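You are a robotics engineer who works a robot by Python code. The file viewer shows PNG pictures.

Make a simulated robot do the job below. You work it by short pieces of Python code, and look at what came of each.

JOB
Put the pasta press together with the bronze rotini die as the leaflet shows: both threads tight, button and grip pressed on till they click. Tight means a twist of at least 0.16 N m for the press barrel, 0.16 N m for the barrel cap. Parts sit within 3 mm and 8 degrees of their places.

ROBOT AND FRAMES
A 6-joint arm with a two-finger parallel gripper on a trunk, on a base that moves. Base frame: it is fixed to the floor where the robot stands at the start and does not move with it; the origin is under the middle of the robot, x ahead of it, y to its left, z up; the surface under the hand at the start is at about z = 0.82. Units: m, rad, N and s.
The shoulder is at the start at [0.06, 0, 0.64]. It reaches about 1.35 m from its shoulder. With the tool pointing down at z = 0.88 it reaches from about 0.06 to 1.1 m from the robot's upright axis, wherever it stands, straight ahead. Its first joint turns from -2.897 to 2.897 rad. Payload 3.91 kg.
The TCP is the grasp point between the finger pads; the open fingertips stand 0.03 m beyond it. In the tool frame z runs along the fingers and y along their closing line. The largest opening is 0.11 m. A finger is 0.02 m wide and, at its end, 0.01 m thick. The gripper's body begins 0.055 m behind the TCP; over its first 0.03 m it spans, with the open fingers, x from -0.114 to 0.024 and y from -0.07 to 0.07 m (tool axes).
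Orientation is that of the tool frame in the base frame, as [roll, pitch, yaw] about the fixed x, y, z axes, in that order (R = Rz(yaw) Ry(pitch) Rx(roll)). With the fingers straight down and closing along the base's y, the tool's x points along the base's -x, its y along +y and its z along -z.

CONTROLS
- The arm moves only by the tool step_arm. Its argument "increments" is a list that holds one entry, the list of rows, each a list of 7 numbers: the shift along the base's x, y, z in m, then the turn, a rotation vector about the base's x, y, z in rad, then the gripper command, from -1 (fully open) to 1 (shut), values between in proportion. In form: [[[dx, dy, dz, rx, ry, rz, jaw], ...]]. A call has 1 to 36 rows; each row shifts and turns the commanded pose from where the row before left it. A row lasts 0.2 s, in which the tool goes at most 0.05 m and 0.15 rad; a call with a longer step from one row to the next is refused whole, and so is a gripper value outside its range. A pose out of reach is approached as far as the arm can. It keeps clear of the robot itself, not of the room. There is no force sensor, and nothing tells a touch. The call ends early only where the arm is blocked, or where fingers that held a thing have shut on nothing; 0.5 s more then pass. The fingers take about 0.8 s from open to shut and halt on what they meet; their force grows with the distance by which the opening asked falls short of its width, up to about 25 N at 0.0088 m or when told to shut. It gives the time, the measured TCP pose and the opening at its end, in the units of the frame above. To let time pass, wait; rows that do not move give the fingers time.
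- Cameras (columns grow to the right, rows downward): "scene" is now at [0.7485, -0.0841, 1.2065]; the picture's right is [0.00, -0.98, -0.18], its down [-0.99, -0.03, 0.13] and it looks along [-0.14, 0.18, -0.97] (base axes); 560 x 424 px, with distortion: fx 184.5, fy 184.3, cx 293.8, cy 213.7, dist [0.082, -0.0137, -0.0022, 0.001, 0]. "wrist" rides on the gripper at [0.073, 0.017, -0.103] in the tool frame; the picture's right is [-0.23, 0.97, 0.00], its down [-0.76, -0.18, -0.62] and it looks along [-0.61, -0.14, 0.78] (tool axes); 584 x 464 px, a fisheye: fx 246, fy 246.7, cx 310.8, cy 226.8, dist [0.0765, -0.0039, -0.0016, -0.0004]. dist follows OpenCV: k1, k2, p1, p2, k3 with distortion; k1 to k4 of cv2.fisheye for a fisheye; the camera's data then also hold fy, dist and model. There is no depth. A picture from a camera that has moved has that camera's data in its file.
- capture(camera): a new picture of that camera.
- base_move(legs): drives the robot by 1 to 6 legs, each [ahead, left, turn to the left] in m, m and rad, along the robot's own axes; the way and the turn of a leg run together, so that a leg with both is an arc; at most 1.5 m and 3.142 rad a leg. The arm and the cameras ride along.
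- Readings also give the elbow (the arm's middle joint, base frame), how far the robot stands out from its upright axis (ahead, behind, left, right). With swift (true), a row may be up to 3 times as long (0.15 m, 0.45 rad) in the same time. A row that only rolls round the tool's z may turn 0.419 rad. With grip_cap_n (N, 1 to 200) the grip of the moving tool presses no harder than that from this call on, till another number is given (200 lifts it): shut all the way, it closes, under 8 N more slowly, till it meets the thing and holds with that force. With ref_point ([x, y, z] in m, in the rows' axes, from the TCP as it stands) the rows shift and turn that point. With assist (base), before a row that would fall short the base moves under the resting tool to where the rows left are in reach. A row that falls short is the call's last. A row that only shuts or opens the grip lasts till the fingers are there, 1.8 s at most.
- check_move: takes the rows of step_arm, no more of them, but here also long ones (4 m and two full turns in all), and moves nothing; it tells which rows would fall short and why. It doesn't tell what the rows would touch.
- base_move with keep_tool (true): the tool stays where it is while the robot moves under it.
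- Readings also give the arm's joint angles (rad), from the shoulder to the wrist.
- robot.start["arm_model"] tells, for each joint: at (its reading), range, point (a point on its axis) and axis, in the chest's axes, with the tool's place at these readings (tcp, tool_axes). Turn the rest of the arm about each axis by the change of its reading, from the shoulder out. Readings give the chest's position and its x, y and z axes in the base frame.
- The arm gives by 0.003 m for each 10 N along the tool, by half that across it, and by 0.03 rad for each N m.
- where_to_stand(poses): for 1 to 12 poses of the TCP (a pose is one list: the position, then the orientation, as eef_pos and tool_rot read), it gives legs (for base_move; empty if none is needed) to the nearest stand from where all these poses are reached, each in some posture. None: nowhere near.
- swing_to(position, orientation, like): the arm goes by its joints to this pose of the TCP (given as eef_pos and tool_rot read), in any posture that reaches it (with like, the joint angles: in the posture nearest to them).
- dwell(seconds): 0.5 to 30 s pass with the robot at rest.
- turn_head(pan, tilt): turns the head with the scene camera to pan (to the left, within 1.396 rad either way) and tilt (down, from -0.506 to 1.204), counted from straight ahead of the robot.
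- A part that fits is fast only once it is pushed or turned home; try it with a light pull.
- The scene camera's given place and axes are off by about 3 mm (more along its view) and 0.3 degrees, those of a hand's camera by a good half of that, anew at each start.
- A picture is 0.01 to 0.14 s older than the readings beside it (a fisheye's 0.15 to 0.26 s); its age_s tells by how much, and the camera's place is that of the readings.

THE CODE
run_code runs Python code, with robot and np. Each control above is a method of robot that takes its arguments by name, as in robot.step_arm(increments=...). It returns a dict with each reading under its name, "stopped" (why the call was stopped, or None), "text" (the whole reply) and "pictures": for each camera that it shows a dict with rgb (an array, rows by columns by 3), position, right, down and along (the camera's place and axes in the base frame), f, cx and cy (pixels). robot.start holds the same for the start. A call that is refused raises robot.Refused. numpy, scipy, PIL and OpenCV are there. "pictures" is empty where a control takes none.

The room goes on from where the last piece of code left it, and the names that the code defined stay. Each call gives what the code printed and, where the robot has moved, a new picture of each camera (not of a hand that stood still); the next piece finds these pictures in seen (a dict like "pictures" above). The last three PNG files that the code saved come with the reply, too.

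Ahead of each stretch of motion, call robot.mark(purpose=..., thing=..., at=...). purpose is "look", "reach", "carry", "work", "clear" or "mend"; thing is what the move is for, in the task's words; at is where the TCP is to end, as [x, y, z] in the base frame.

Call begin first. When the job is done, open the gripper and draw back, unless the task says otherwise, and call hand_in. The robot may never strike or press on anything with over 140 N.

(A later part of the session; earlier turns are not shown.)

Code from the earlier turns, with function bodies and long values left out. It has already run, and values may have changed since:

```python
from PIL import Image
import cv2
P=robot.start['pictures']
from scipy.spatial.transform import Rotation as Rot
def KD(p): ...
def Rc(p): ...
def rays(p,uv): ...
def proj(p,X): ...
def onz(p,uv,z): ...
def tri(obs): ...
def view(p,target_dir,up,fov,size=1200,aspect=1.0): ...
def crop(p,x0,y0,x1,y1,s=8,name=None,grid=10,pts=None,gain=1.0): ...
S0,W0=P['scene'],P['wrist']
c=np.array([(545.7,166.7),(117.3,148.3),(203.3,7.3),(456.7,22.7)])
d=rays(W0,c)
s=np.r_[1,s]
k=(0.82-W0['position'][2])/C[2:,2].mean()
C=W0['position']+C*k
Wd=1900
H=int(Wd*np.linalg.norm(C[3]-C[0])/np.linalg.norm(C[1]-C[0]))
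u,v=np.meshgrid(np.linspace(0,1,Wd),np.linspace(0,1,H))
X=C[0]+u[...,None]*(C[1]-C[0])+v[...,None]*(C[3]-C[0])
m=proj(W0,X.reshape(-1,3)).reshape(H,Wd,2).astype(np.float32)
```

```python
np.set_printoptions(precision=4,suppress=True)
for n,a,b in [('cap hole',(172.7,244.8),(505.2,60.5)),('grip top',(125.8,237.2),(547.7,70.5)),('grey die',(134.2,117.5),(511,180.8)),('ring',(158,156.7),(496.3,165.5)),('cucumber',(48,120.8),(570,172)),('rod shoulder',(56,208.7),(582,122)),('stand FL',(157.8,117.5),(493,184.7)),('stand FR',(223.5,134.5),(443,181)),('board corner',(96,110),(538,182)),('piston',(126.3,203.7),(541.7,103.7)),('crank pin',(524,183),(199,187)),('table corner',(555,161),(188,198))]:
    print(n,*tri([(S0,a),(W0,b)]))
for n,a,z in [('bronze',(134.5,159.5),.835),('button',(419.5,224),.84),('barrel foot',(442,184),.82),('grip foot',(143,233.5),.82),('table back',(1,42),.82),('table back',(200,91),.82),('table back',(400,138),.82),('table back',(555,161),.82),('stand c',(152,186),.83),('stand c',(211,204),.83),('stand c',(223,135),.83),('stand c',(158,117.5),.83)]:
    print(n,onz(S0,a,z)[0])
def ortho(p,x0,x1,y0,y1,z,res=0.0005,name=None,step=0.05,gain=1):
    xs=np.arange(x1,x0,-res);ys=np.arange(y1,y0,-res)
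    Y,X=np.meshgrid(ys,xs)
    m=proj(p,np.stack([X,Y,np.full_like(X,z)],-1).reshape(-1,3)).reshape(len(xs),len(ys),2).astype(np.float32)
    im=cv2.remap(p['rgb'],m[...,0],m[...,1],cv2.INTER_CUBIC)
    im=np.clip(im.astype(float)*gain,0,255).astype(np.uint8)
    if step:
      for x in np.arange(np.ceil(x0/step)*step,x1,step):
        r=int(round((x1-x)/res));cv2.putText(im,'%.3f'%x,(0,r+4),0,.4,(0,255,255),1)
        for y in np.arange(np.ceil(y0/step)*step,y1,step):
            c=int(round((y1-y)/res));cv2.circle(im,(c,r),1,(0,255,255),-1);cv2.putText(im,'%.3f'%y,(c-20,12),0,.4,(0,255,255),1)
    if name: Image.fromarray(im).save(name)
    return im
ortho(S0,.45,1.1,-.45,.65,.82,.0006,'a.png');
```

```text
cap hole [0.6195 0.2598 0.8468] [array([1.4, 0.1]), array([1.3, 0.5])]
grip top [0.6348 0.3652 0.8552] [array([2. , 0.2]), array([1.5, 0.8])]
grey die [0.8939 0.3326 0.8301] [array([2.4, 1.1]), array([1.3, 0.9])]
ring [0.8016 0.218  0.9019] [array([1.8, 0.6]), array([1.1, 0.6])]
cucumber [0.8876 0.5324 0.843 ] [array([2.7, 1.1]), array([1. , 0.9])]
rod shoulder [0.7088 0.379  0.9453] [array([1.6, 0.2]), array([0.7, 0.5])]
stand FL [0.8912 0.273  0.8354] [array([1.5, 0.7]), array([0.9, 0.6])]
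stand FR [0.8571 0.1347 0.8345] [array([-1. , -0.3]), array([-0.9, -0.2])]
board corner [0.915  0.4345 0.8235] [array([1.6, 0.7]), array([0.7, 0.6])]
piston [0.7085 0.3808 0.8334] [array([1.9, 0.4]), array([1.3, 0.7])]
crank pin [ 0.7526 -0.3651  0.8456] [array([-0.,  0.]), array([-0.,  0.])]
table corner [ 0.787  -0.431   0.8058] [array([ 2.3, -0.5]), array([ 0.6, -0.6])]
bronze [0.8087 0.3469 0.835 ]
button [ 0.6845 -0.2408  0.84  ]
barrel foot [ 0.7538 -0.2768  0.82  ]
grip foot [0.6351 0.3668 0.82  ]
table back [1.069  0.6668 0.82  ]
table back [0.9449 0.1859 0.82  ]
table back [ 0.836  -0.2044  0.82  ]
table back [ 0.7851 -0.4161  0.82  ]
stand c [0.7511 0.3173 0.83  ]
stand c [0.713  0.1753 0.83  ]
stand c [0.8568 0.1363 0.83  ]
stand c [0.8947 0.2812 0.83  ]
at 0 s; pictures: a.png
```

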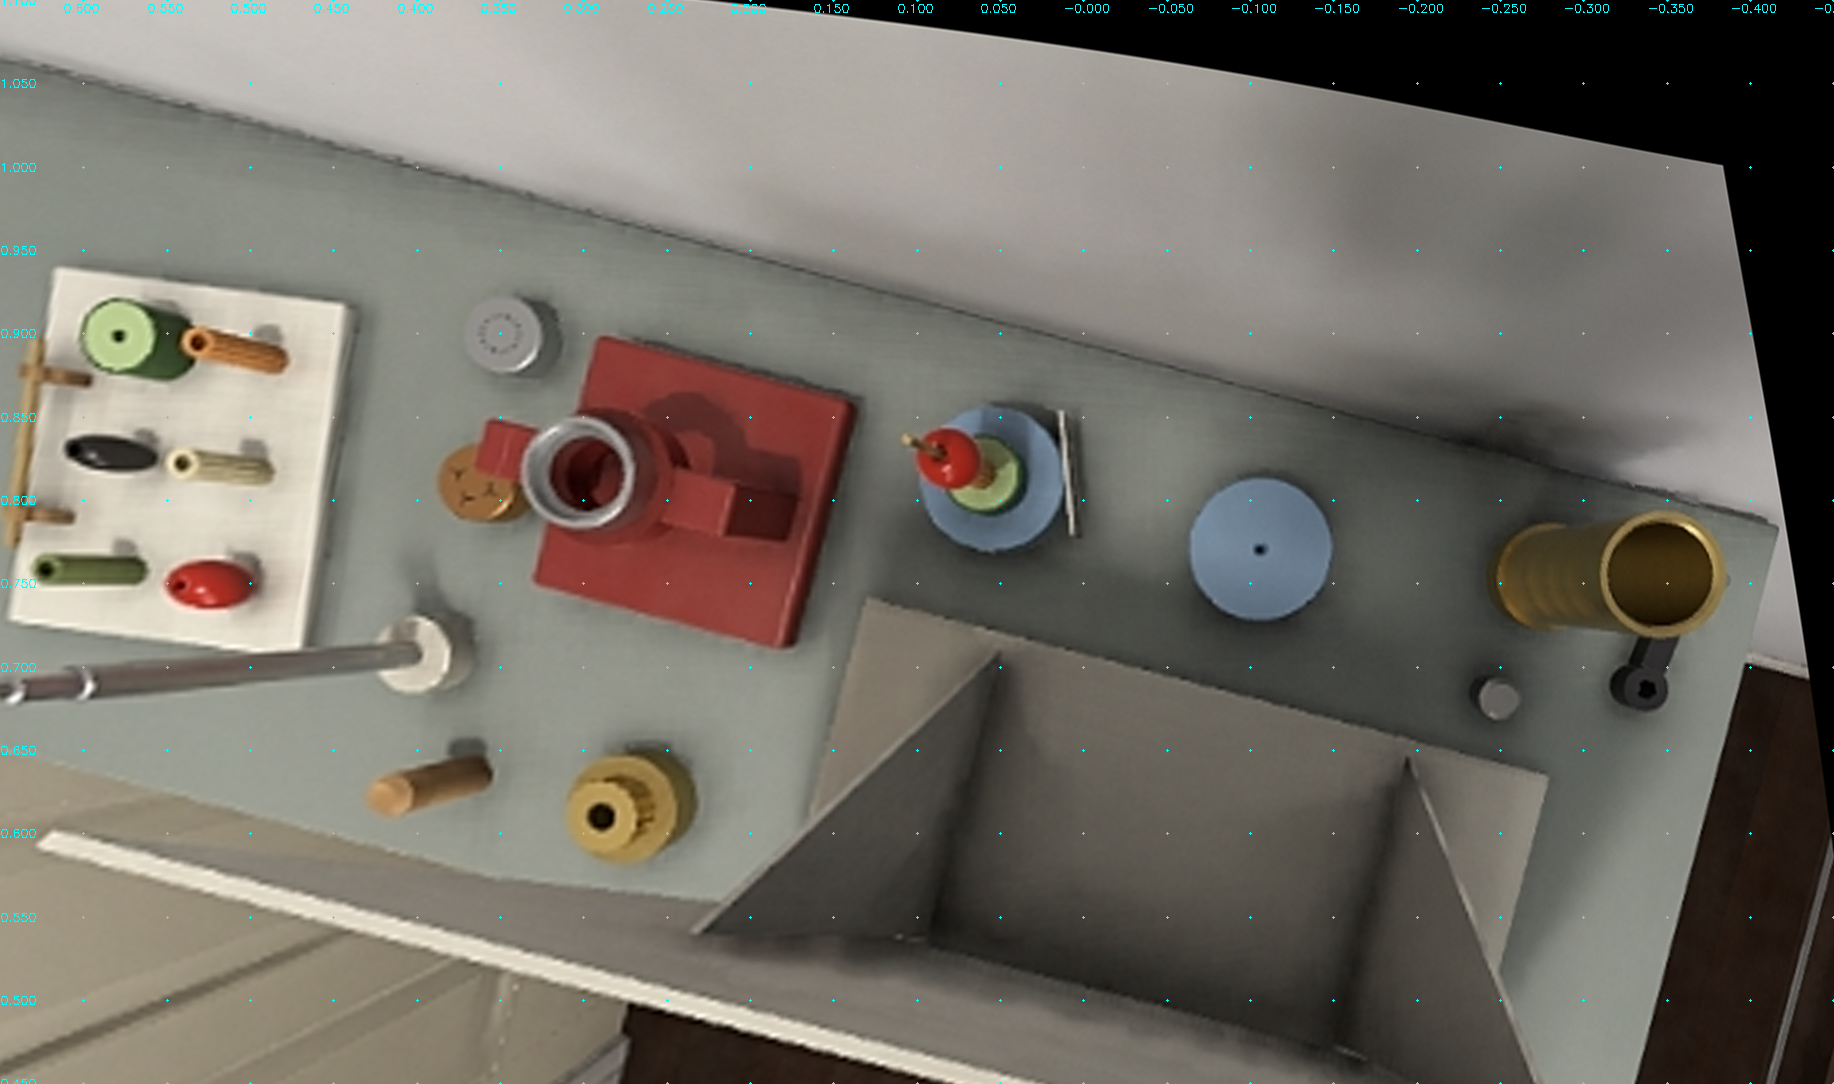

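```python
LOG=[]
def rec(r,tag):
    e={k:v for k,v in r.items() if k!='text'}; e['tag']=tag; LOG.append(e); return e
rec(robot.start,'start')
robot.mark(purpose='look',thing='fingers and the room round the base',at=[0.6511,-0.1012,1.1671])
r=robot.turn_head(pan=0.0,tilt=0.65)
print(r['text'],r['pictures'].keys())
r=robot.capture(camera='scene'); print(r['text'])
p=r['pictures']['scene'];print({a:b for a,b in p.items() if a!='rgb'})
S1=p
crop(S1,0,0,560,424,3,'a.png',grid=40)
for uv in [(95,400),(563,375),(120,335),(520,290),(127,333),(522,270)]:
    d=rays(W0,uv)[0]
    for xx in (0.024,0.03):
        t=(0.6511-xx-W0['position'][0])/d[0]; print(uv,xx,W0['position']+t*d-np.array([0.6511,-0.1012,1.1671]))
nn=np.array([.967,-.254,0]);tt=np.array([.254,.967,0])
for uv in [(531,214),(559,220)]:
    X=onz(S0,uv,0)[0];print(X,X@nn)
```

```text
time: 1.3
eef_pos: [0.6513, -0.1016, 1.1669]
tool_rot: [-3.14, -0.002, -3.141]
opening: 0.1101
joint angles: [0.171, 0.033, 0.0, 1.358, -0.002, 1.749, -0.171]
elbow: [0.1255, -0.0105, 1.2325]
robot x, y, heading: [-0.0001, -0.0006, -0.004]
stands out: [0.761, 0.305, 0.305, 0.305]
chest position: [0.0625, -0.0005, 0.6398]
chest axes: [[1.0, 0.0, -0.0031], [0.0, 1.0, 0.0004], [0.0031, -0.0004, 1.0]]
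head pan, tilt: [0.042, 0.536]
cut short: leg 1 dict_keys([])
taken
{'position': array([ 0.7116, -0.0979,  1.2071]), 'right': array([ 0.0002, -0.9991, -0.0417]), 'down': array([-0.859 , -0.0215,  0.5116]), 'along': array([-0.512 ,  0.0357, -0.8582]), 'f': 184.5, 'cx': 293.8, 'cy': 213.7, 'fy': 184.3, 'dist': array([ 0.082 , -0.0137, -0.0022,  0.001 ,  0.    ]), 'model': 'radial', 'age_s': 0.084}
(95, 400) 0.024 [-0.024  -0.0568  0.0986]
(95, 400) 0.03 [-0.03   -0.048   0.0992]
(563, 375) 0.024 [-0.024   0.0529  0.0986]
(563, 375) 0.03 [-0.03    0.0483  0.0992]
(120, 335) 0.024 [-0.024  -0.0579  0.077 ]
(120, 335) 0.03 [-0.03   -0.049   0.0802]
(520, 290) 0.024 [-0.024   0.0535  0.0773]
(520, 290) 0.03 [-0.03    0.0489  0.0805]
(127, 333) 0.024 [-0.024  -0.0549  0.0761]
(127, 333) 0.03 [-0.03   -0.0463  0.0795]
(522, 270) 0.024 [-0.024   0.0575  0.0722]
(522, 270) 0.03 [-0.03    0.0524  0.076 ]
[ 0.607  -1.0717  0.    ] 0.8591759539552322
[ 0.5795 -1.1787  0.    ] 0.859750145371565
at 1 s; pictures: scene, wrist, a.png
```

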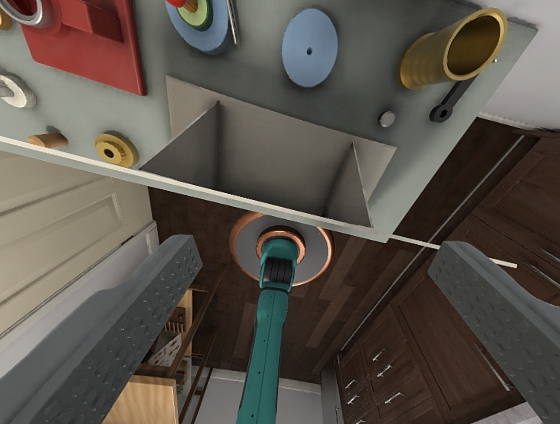

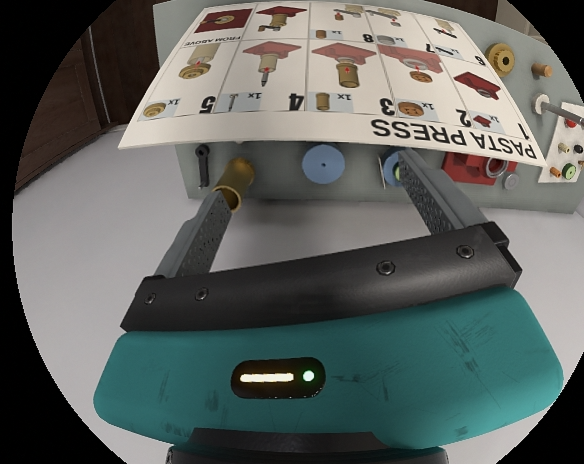

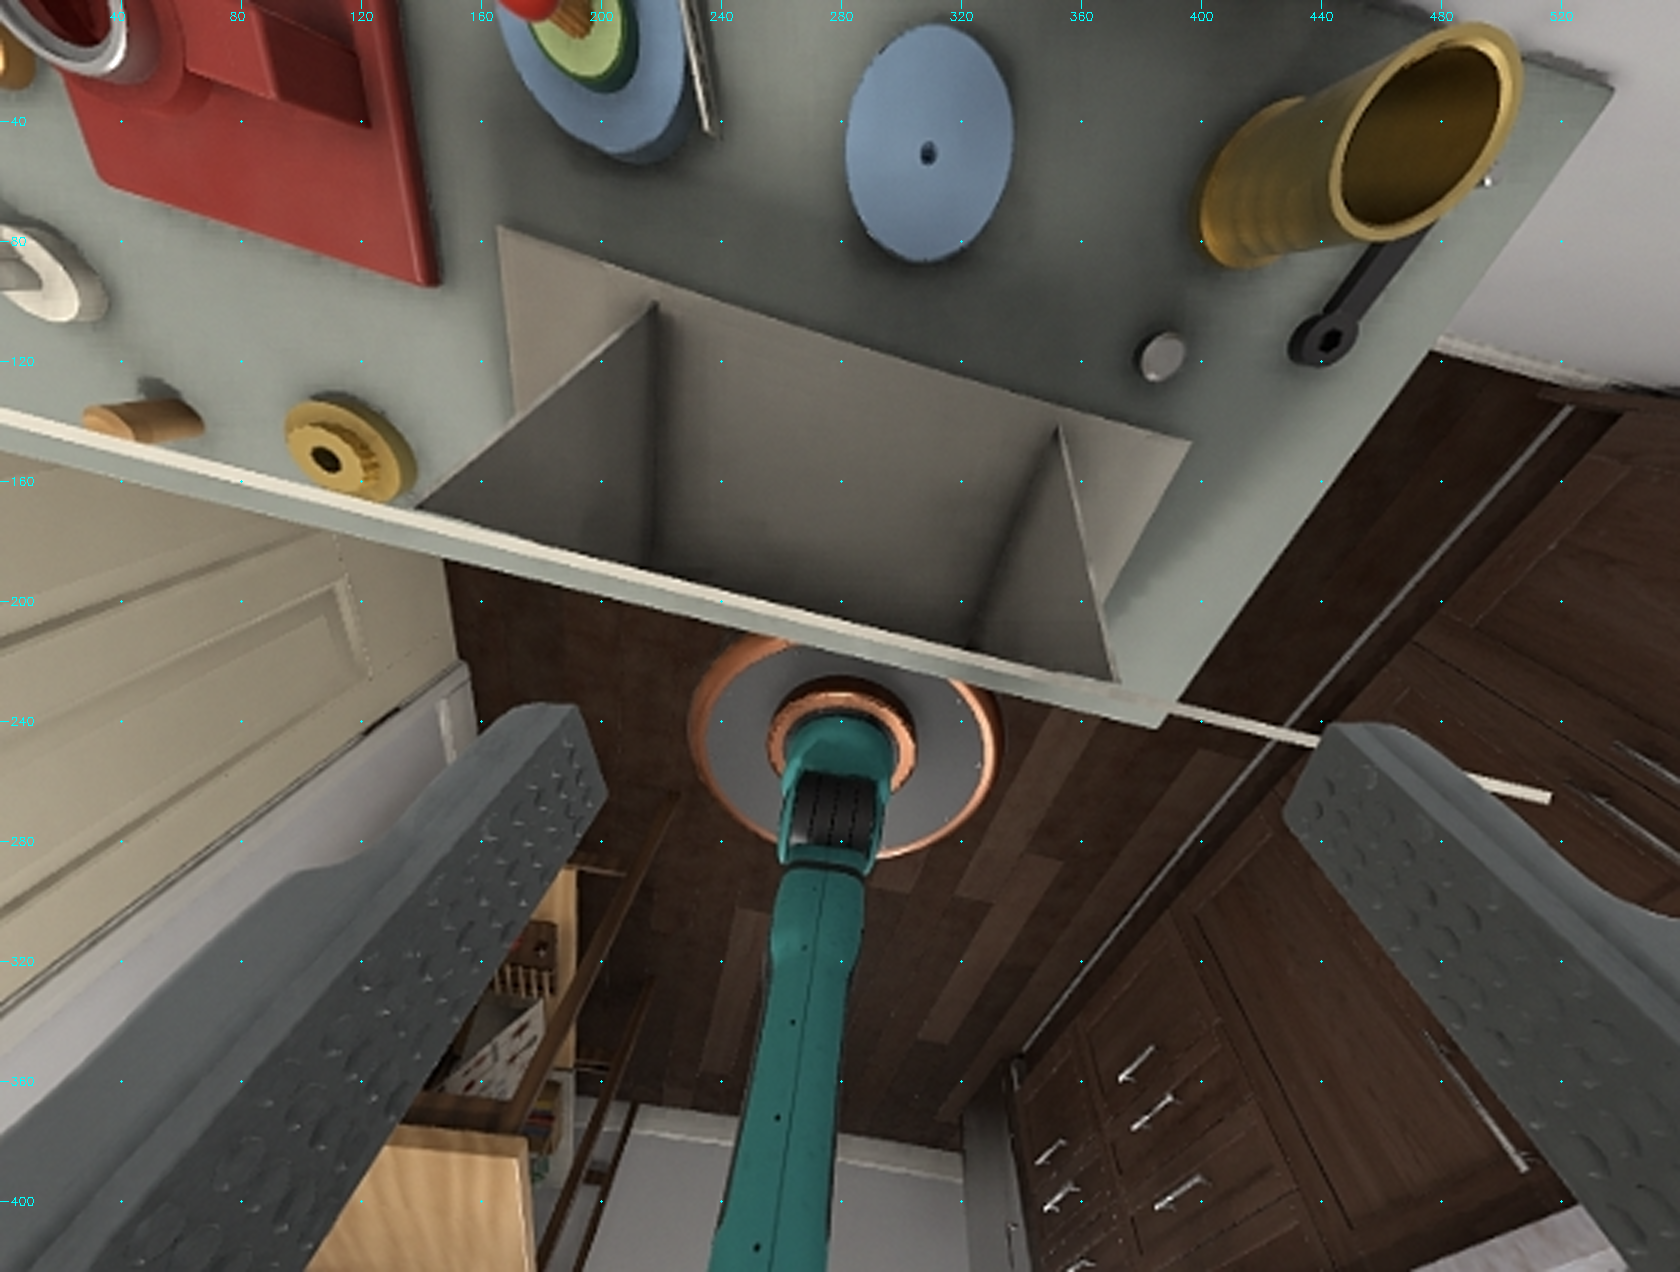

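```python
from scipy.spatial.transform import Slerp
from scipy.ndimage import gaussian_filter1d
def Rof(rpy): return Rot.from_euler('xyz',rpy)
def Rd(psi): return Rot.from_euler('xyz',[np.pi,0,np.radians(psi)])
def jw(w): return float(np.clip(1-2*w/0.11,-1,1))
CMD={'p':np.array([0.6512,-0.1014,1.167]),'R':Rof([-3.1405,-0.0005,-3.141]),'j':-1.0}
def plan(wps,v=0.04,w=0.12,blend=1.2,jaw=None,jspan=(0,.6)):
    # wps: list of (pos,Rot[,v]); smooth rows through them
    ps=[CMD['p']];Rs=[CMD['R']];T=[0]
    for q in wps:
        p=np.array(q[0],float);R=q[1] if q[1] is not None else Rs[-1];vv=q[2] if len(q)>2 else v
        T.append(T[-1]+max(np.linalg.norm(p-ps[-1])/vv,(R*Rs[-1].inv()).magnitude()/w,1e-3));ps.append(p);Rs.append(R)
    T=np.array(T);ps=np.array(ps);k=20
    pad=blend
    n=max(1,int(np.ceil(T[-1]+2*pad-1e-6)));ts=np.linspace(-pad,T[-1]+pad,n*k+1);tc=np.clip(ts,0,T[-1])
    Pp=np.stack([np.interp(tc,T,ps[:,i]) for i in range(3)],1)
    Q=Slerp(T,Rot.concatenate(Rs))(tc).as_quat()
    for i in range(1,len(Q)):
        if Q[i]@Q[i-1]<0:Q[i]*=-1
    if blend>0:
        from scipy.ndimage import uniform_filter1d
        m=2*int(pad/(ts[1]-ts[0]))+1
        Pp=uniform_filter1d(Pp,m,axis=0,mode='nearest');Q=uniform_filter1d(Q,m,axis=0,mode='nearest')
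    Pp=Pp[::k];RR=Rot.from_quat(Q[::k])
    rows=[]
    for i in range(n):
        j=CMD['j'] if jaw is None else CMD['j']+(jaw-CMD['j'])*np.clip(((i+1)/n-jspan[0])/(jspan[1]-jspan[0]),0,1)
        rows.append([*(Pp[i+1]-Pp[i]),*(RR[i+1]*RR[i].inv()).as_rotvec(),j])
    return [[float(x) for x in r] for r in rows]
def run(rows,tag='',quiet=False,**kw):
    global last
    for i in range(0,len(rows),36):
        ch=rows[i:i+36]
        r=robot.step_arm(increments=[ch],**kw)
        for q in ch:
            CMD['p']=CMD['p']+np.array(q[:3]);CMD['R']=Rot.from_rotvec(q[3:6])*CMD['R'];CMD['j']=q[6]
        e=rec(r,tag);e['cmd']=dict(CMD);last=e
        e['dp']=np.array(r['eef_pos'])-CMD['p'];e['dr']=(Rof(r['tool_rot'])*CMD['R'].inv()).as_rotvec()
        if not quiet or r['stopped']: print(tag,'t',r['time'],'pos',r['eef_pos'],'rot',r['tool_rot'],'open',r['opening'],'err mm',np.round(e['dp']*1e3,1),'mrad',np.round(e['dr']*1e3,1),'stopped',r['stopped'])
        if r['stopped']:
            print(r['text']); raise RuntimeError('stopped')
    return r
def go(wps,tag='',kw={},**k): return run(plan(wps,**k),tag,**kw)
V={}
def snap(name):
    a=robot.capture(camera='scene')['pictures']['scene'];b=robot.capture(camera='wrist')['pictures']['wrist']
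    V[name]={'s':a,'w':b,'p':np.array(last['eef_pos']),'R':Rof(last['tool_rot']),'cmd':dict(CMD),'open':last['opening']}
    return a,b
V['0']={'s':S0,'w':W0,'p':np.array(robot.start['eef_pos']),'R':Rof(robot.start['tool_rot']),'cmd':dict(CMD),'open':.1101}
rows=plan([((0.77,0.22,1.16),Rd(200)),((0.807,0.343,1.10),Rd(207)),((0.807,0.343,1.03),Rd(207))],jaw=jw(0.075))
print(len(rows),robot.check_move(increments=[rows])['text'])
robot.mark(purpose='reach',thing='bronze rotini die',at=[0.807,0.343,0.86])
r=run(rows,'above die');print(r['text'],r['pictures'].keys())
s,w=snap('1')
for p in (s,w):
    Rm=V['1']['R'].as_matrix();print((p['position']-V['1']['p'])@Rm, Rm.T@Rc(p))
crop(s,0,0,560,424,3,'a.png',grid=40);crop(w,100,0,500,280,4,'b.png',grid=20);
```

```text
17 every row is in reach
above die t 5.7 pos [0.8061, 0.3446, 1.0302] rot [-3.137, 0.0, -2.676] open 0.076 err mm [-0.9  1.6  0.2] mrad [-4.1 -2.1 -5.6] stopped None
time: 5.7
eef_pos: [0.8061, 0.3446, 1.0302]
tool_rot: [-3.137, 0.0, -2.676]
opening: 0.076
joint angles: [-0.435, 0.396, 0.0, 1.129, -0.003, 1.611, -0.033]
elbow: [0.3094, 0.1166, 1.1664]
joints allow a turn about the tool's z of: [2.967, -2.967]
robot x, y, heading: [-0.0001, -0.0006, -0.004]
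stands out: [0.919, 0.305, 0.426, 0.305]
chest position: [0.0623, 0.0002, 0.6397]
chest axes: [[1.0, 0.0, -0.0045], [0.0, 1.0, -0.0017], [0.0045, 0.0017, 1.0]]
head pan, tilt: [0.042, 0.538] dict_keys([])
[-0.0607  0.0039 -0.0398] [[-0.0012  0.8596  0.511 ]
 [-0.999  -0.0237  0.0375]
 [ 0.0444 -0.5105  0.8587]]
[ 0.0733  0.0162 -0.1038] [[-0.2279 -0.7603 -0.6082]
 [ 0.9737 -0.1797 -0.1402]
 [-0.0028 -0.6242  0.7813]]
at 6 s; pictures: scene, wrist, a.png, b.png
```

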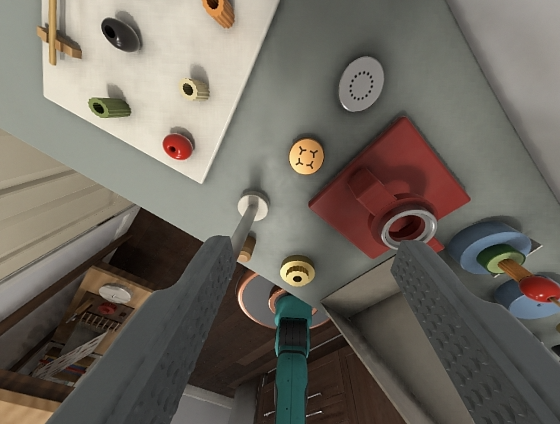

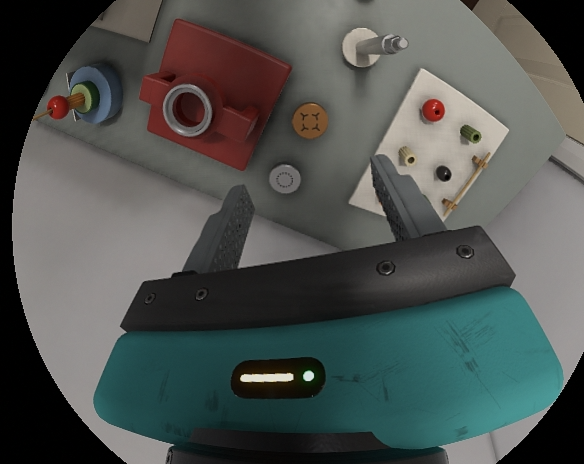

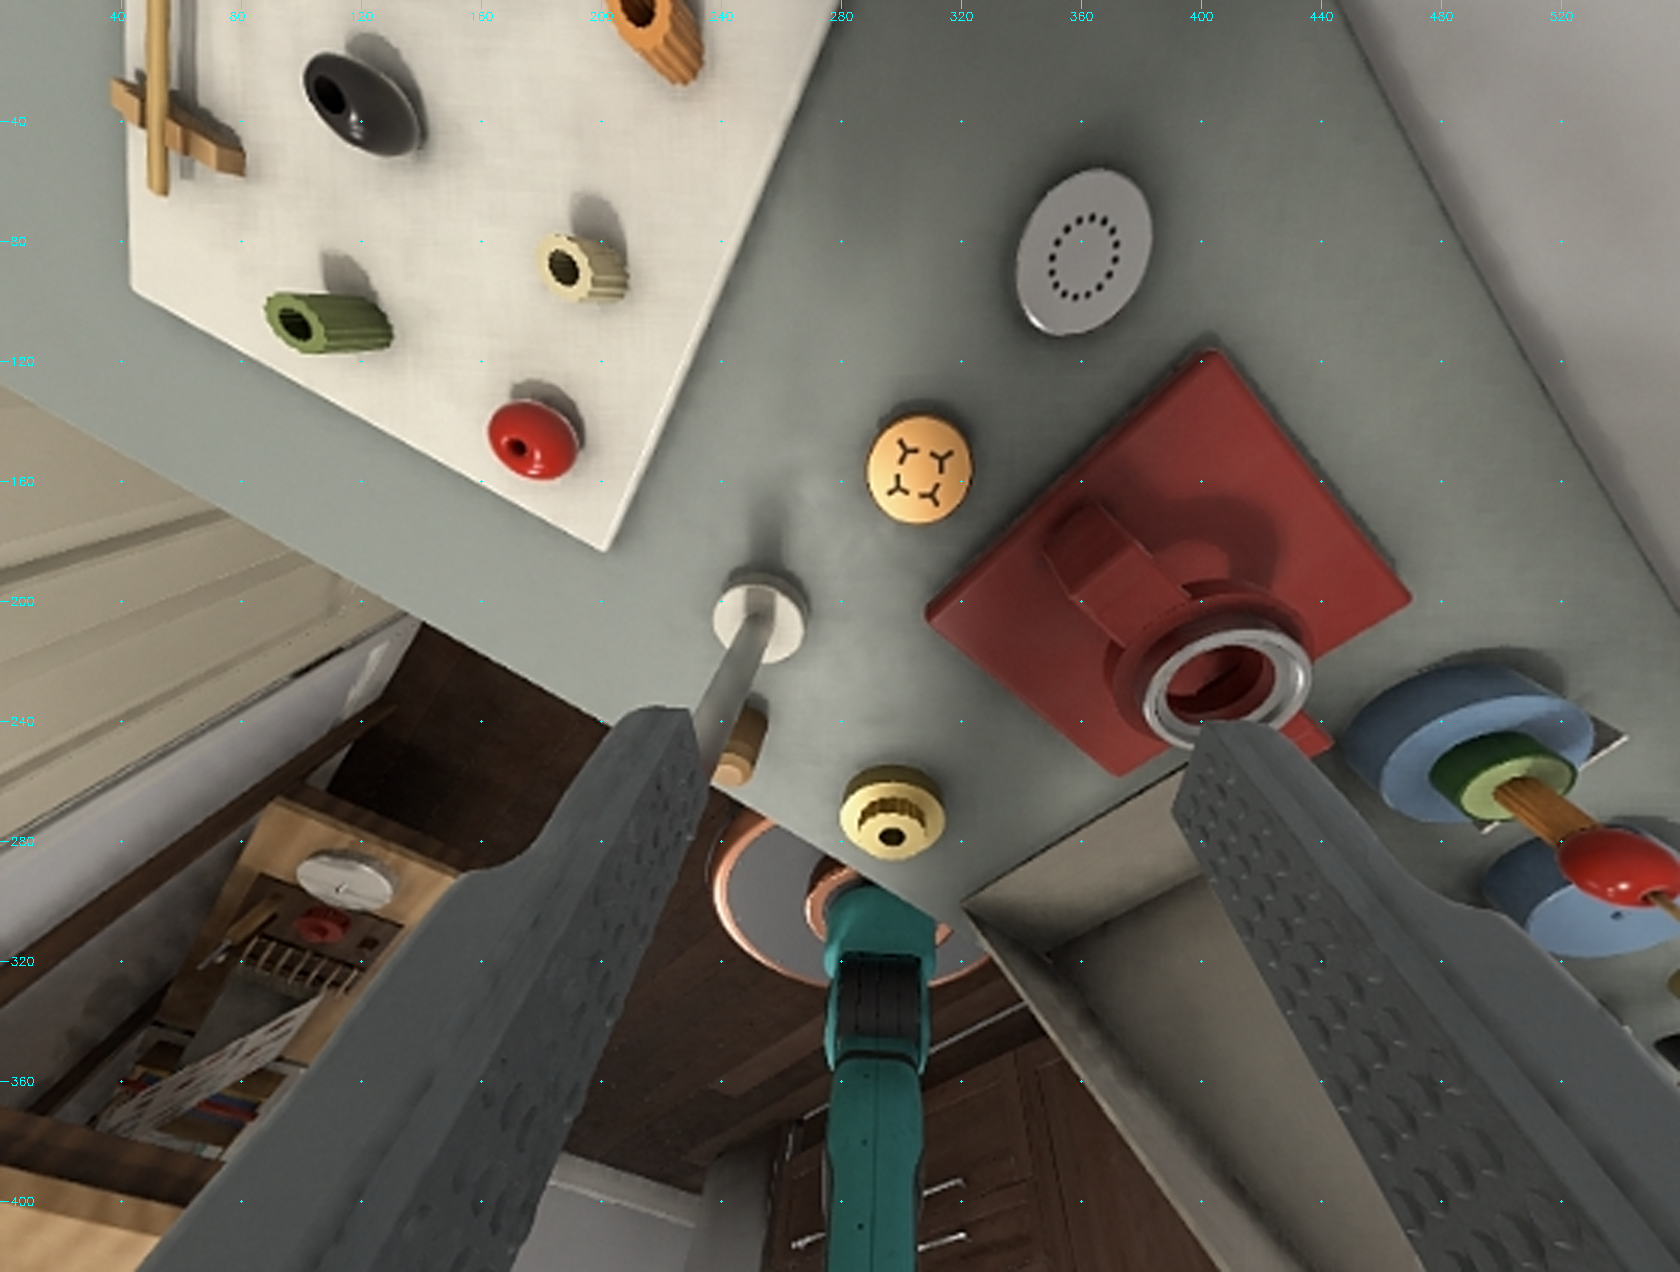

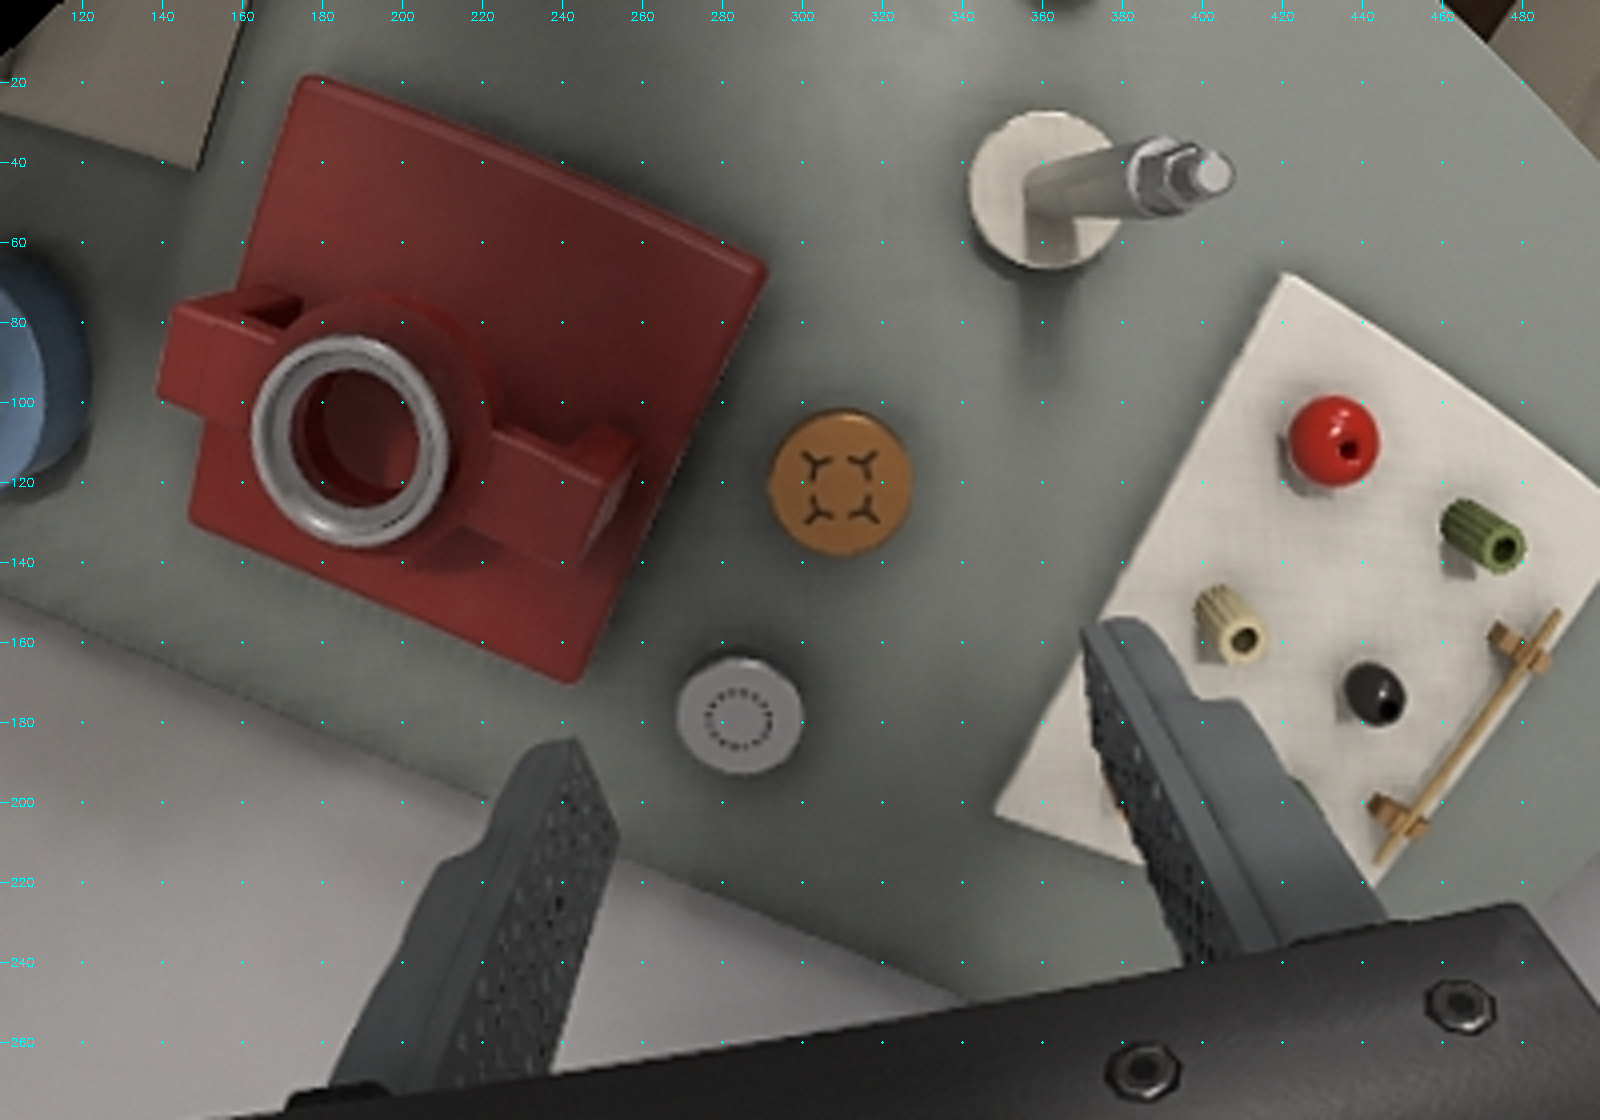

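```python
def sheet(items,name,half=20,s=10,cols=4,gain=1.0):
    ims=[]
    for it in items:
        p,c=it[:2];pts=it[2] if len(it)>2 else None
        H,W=p['rgb'].shape[:2]
        x0=int(np.clip(round(c[0])-half,0,W-2*half));y0=int(np.clip(round(c[1])-half,0,H-2*half))
        im=crop(p,x0,y0,x0+2*half,y0+2*half,s,grid=10,pts=pts,gain=gain);im[-2:]=255;im[:,-2:]=255;ims.append(im)
    while len(ims)%cols: ims.append(np.zeros_like(ims[0]))
    Image.fromarray(np.vstack([np.hstack(ims[i:i+cols]) for i in range(0,len(ims),cols)])).save(name)
sheet([(s,(306,156)),(w,(310,121)),(s,(361,85)),(w,(284,179)),(s,(201,180)),(w,(421,70)),(s,(175,146)),(w,(435,110)),(s,(190,90)),(w,(410,158)),(s,(98,107)),(w,(475,135))],'a.png',22,10)
sheet([(s,(228,250)),(s,(398,255)),(w,(245,195)),(w,(375,168)),(S1,(195,250)),(S1,(435,256)),(W0,(222,200)),(W0,(402,162))],'b.png',22,10,gain=1.8)
sheet([(s,(408,225)),(w,(190,110)),(s,(255,210)),(w,(378,45))],'c.png',40,10,2)
```

```text
at 6 s; pictures: a.png, b.png, c.png
```

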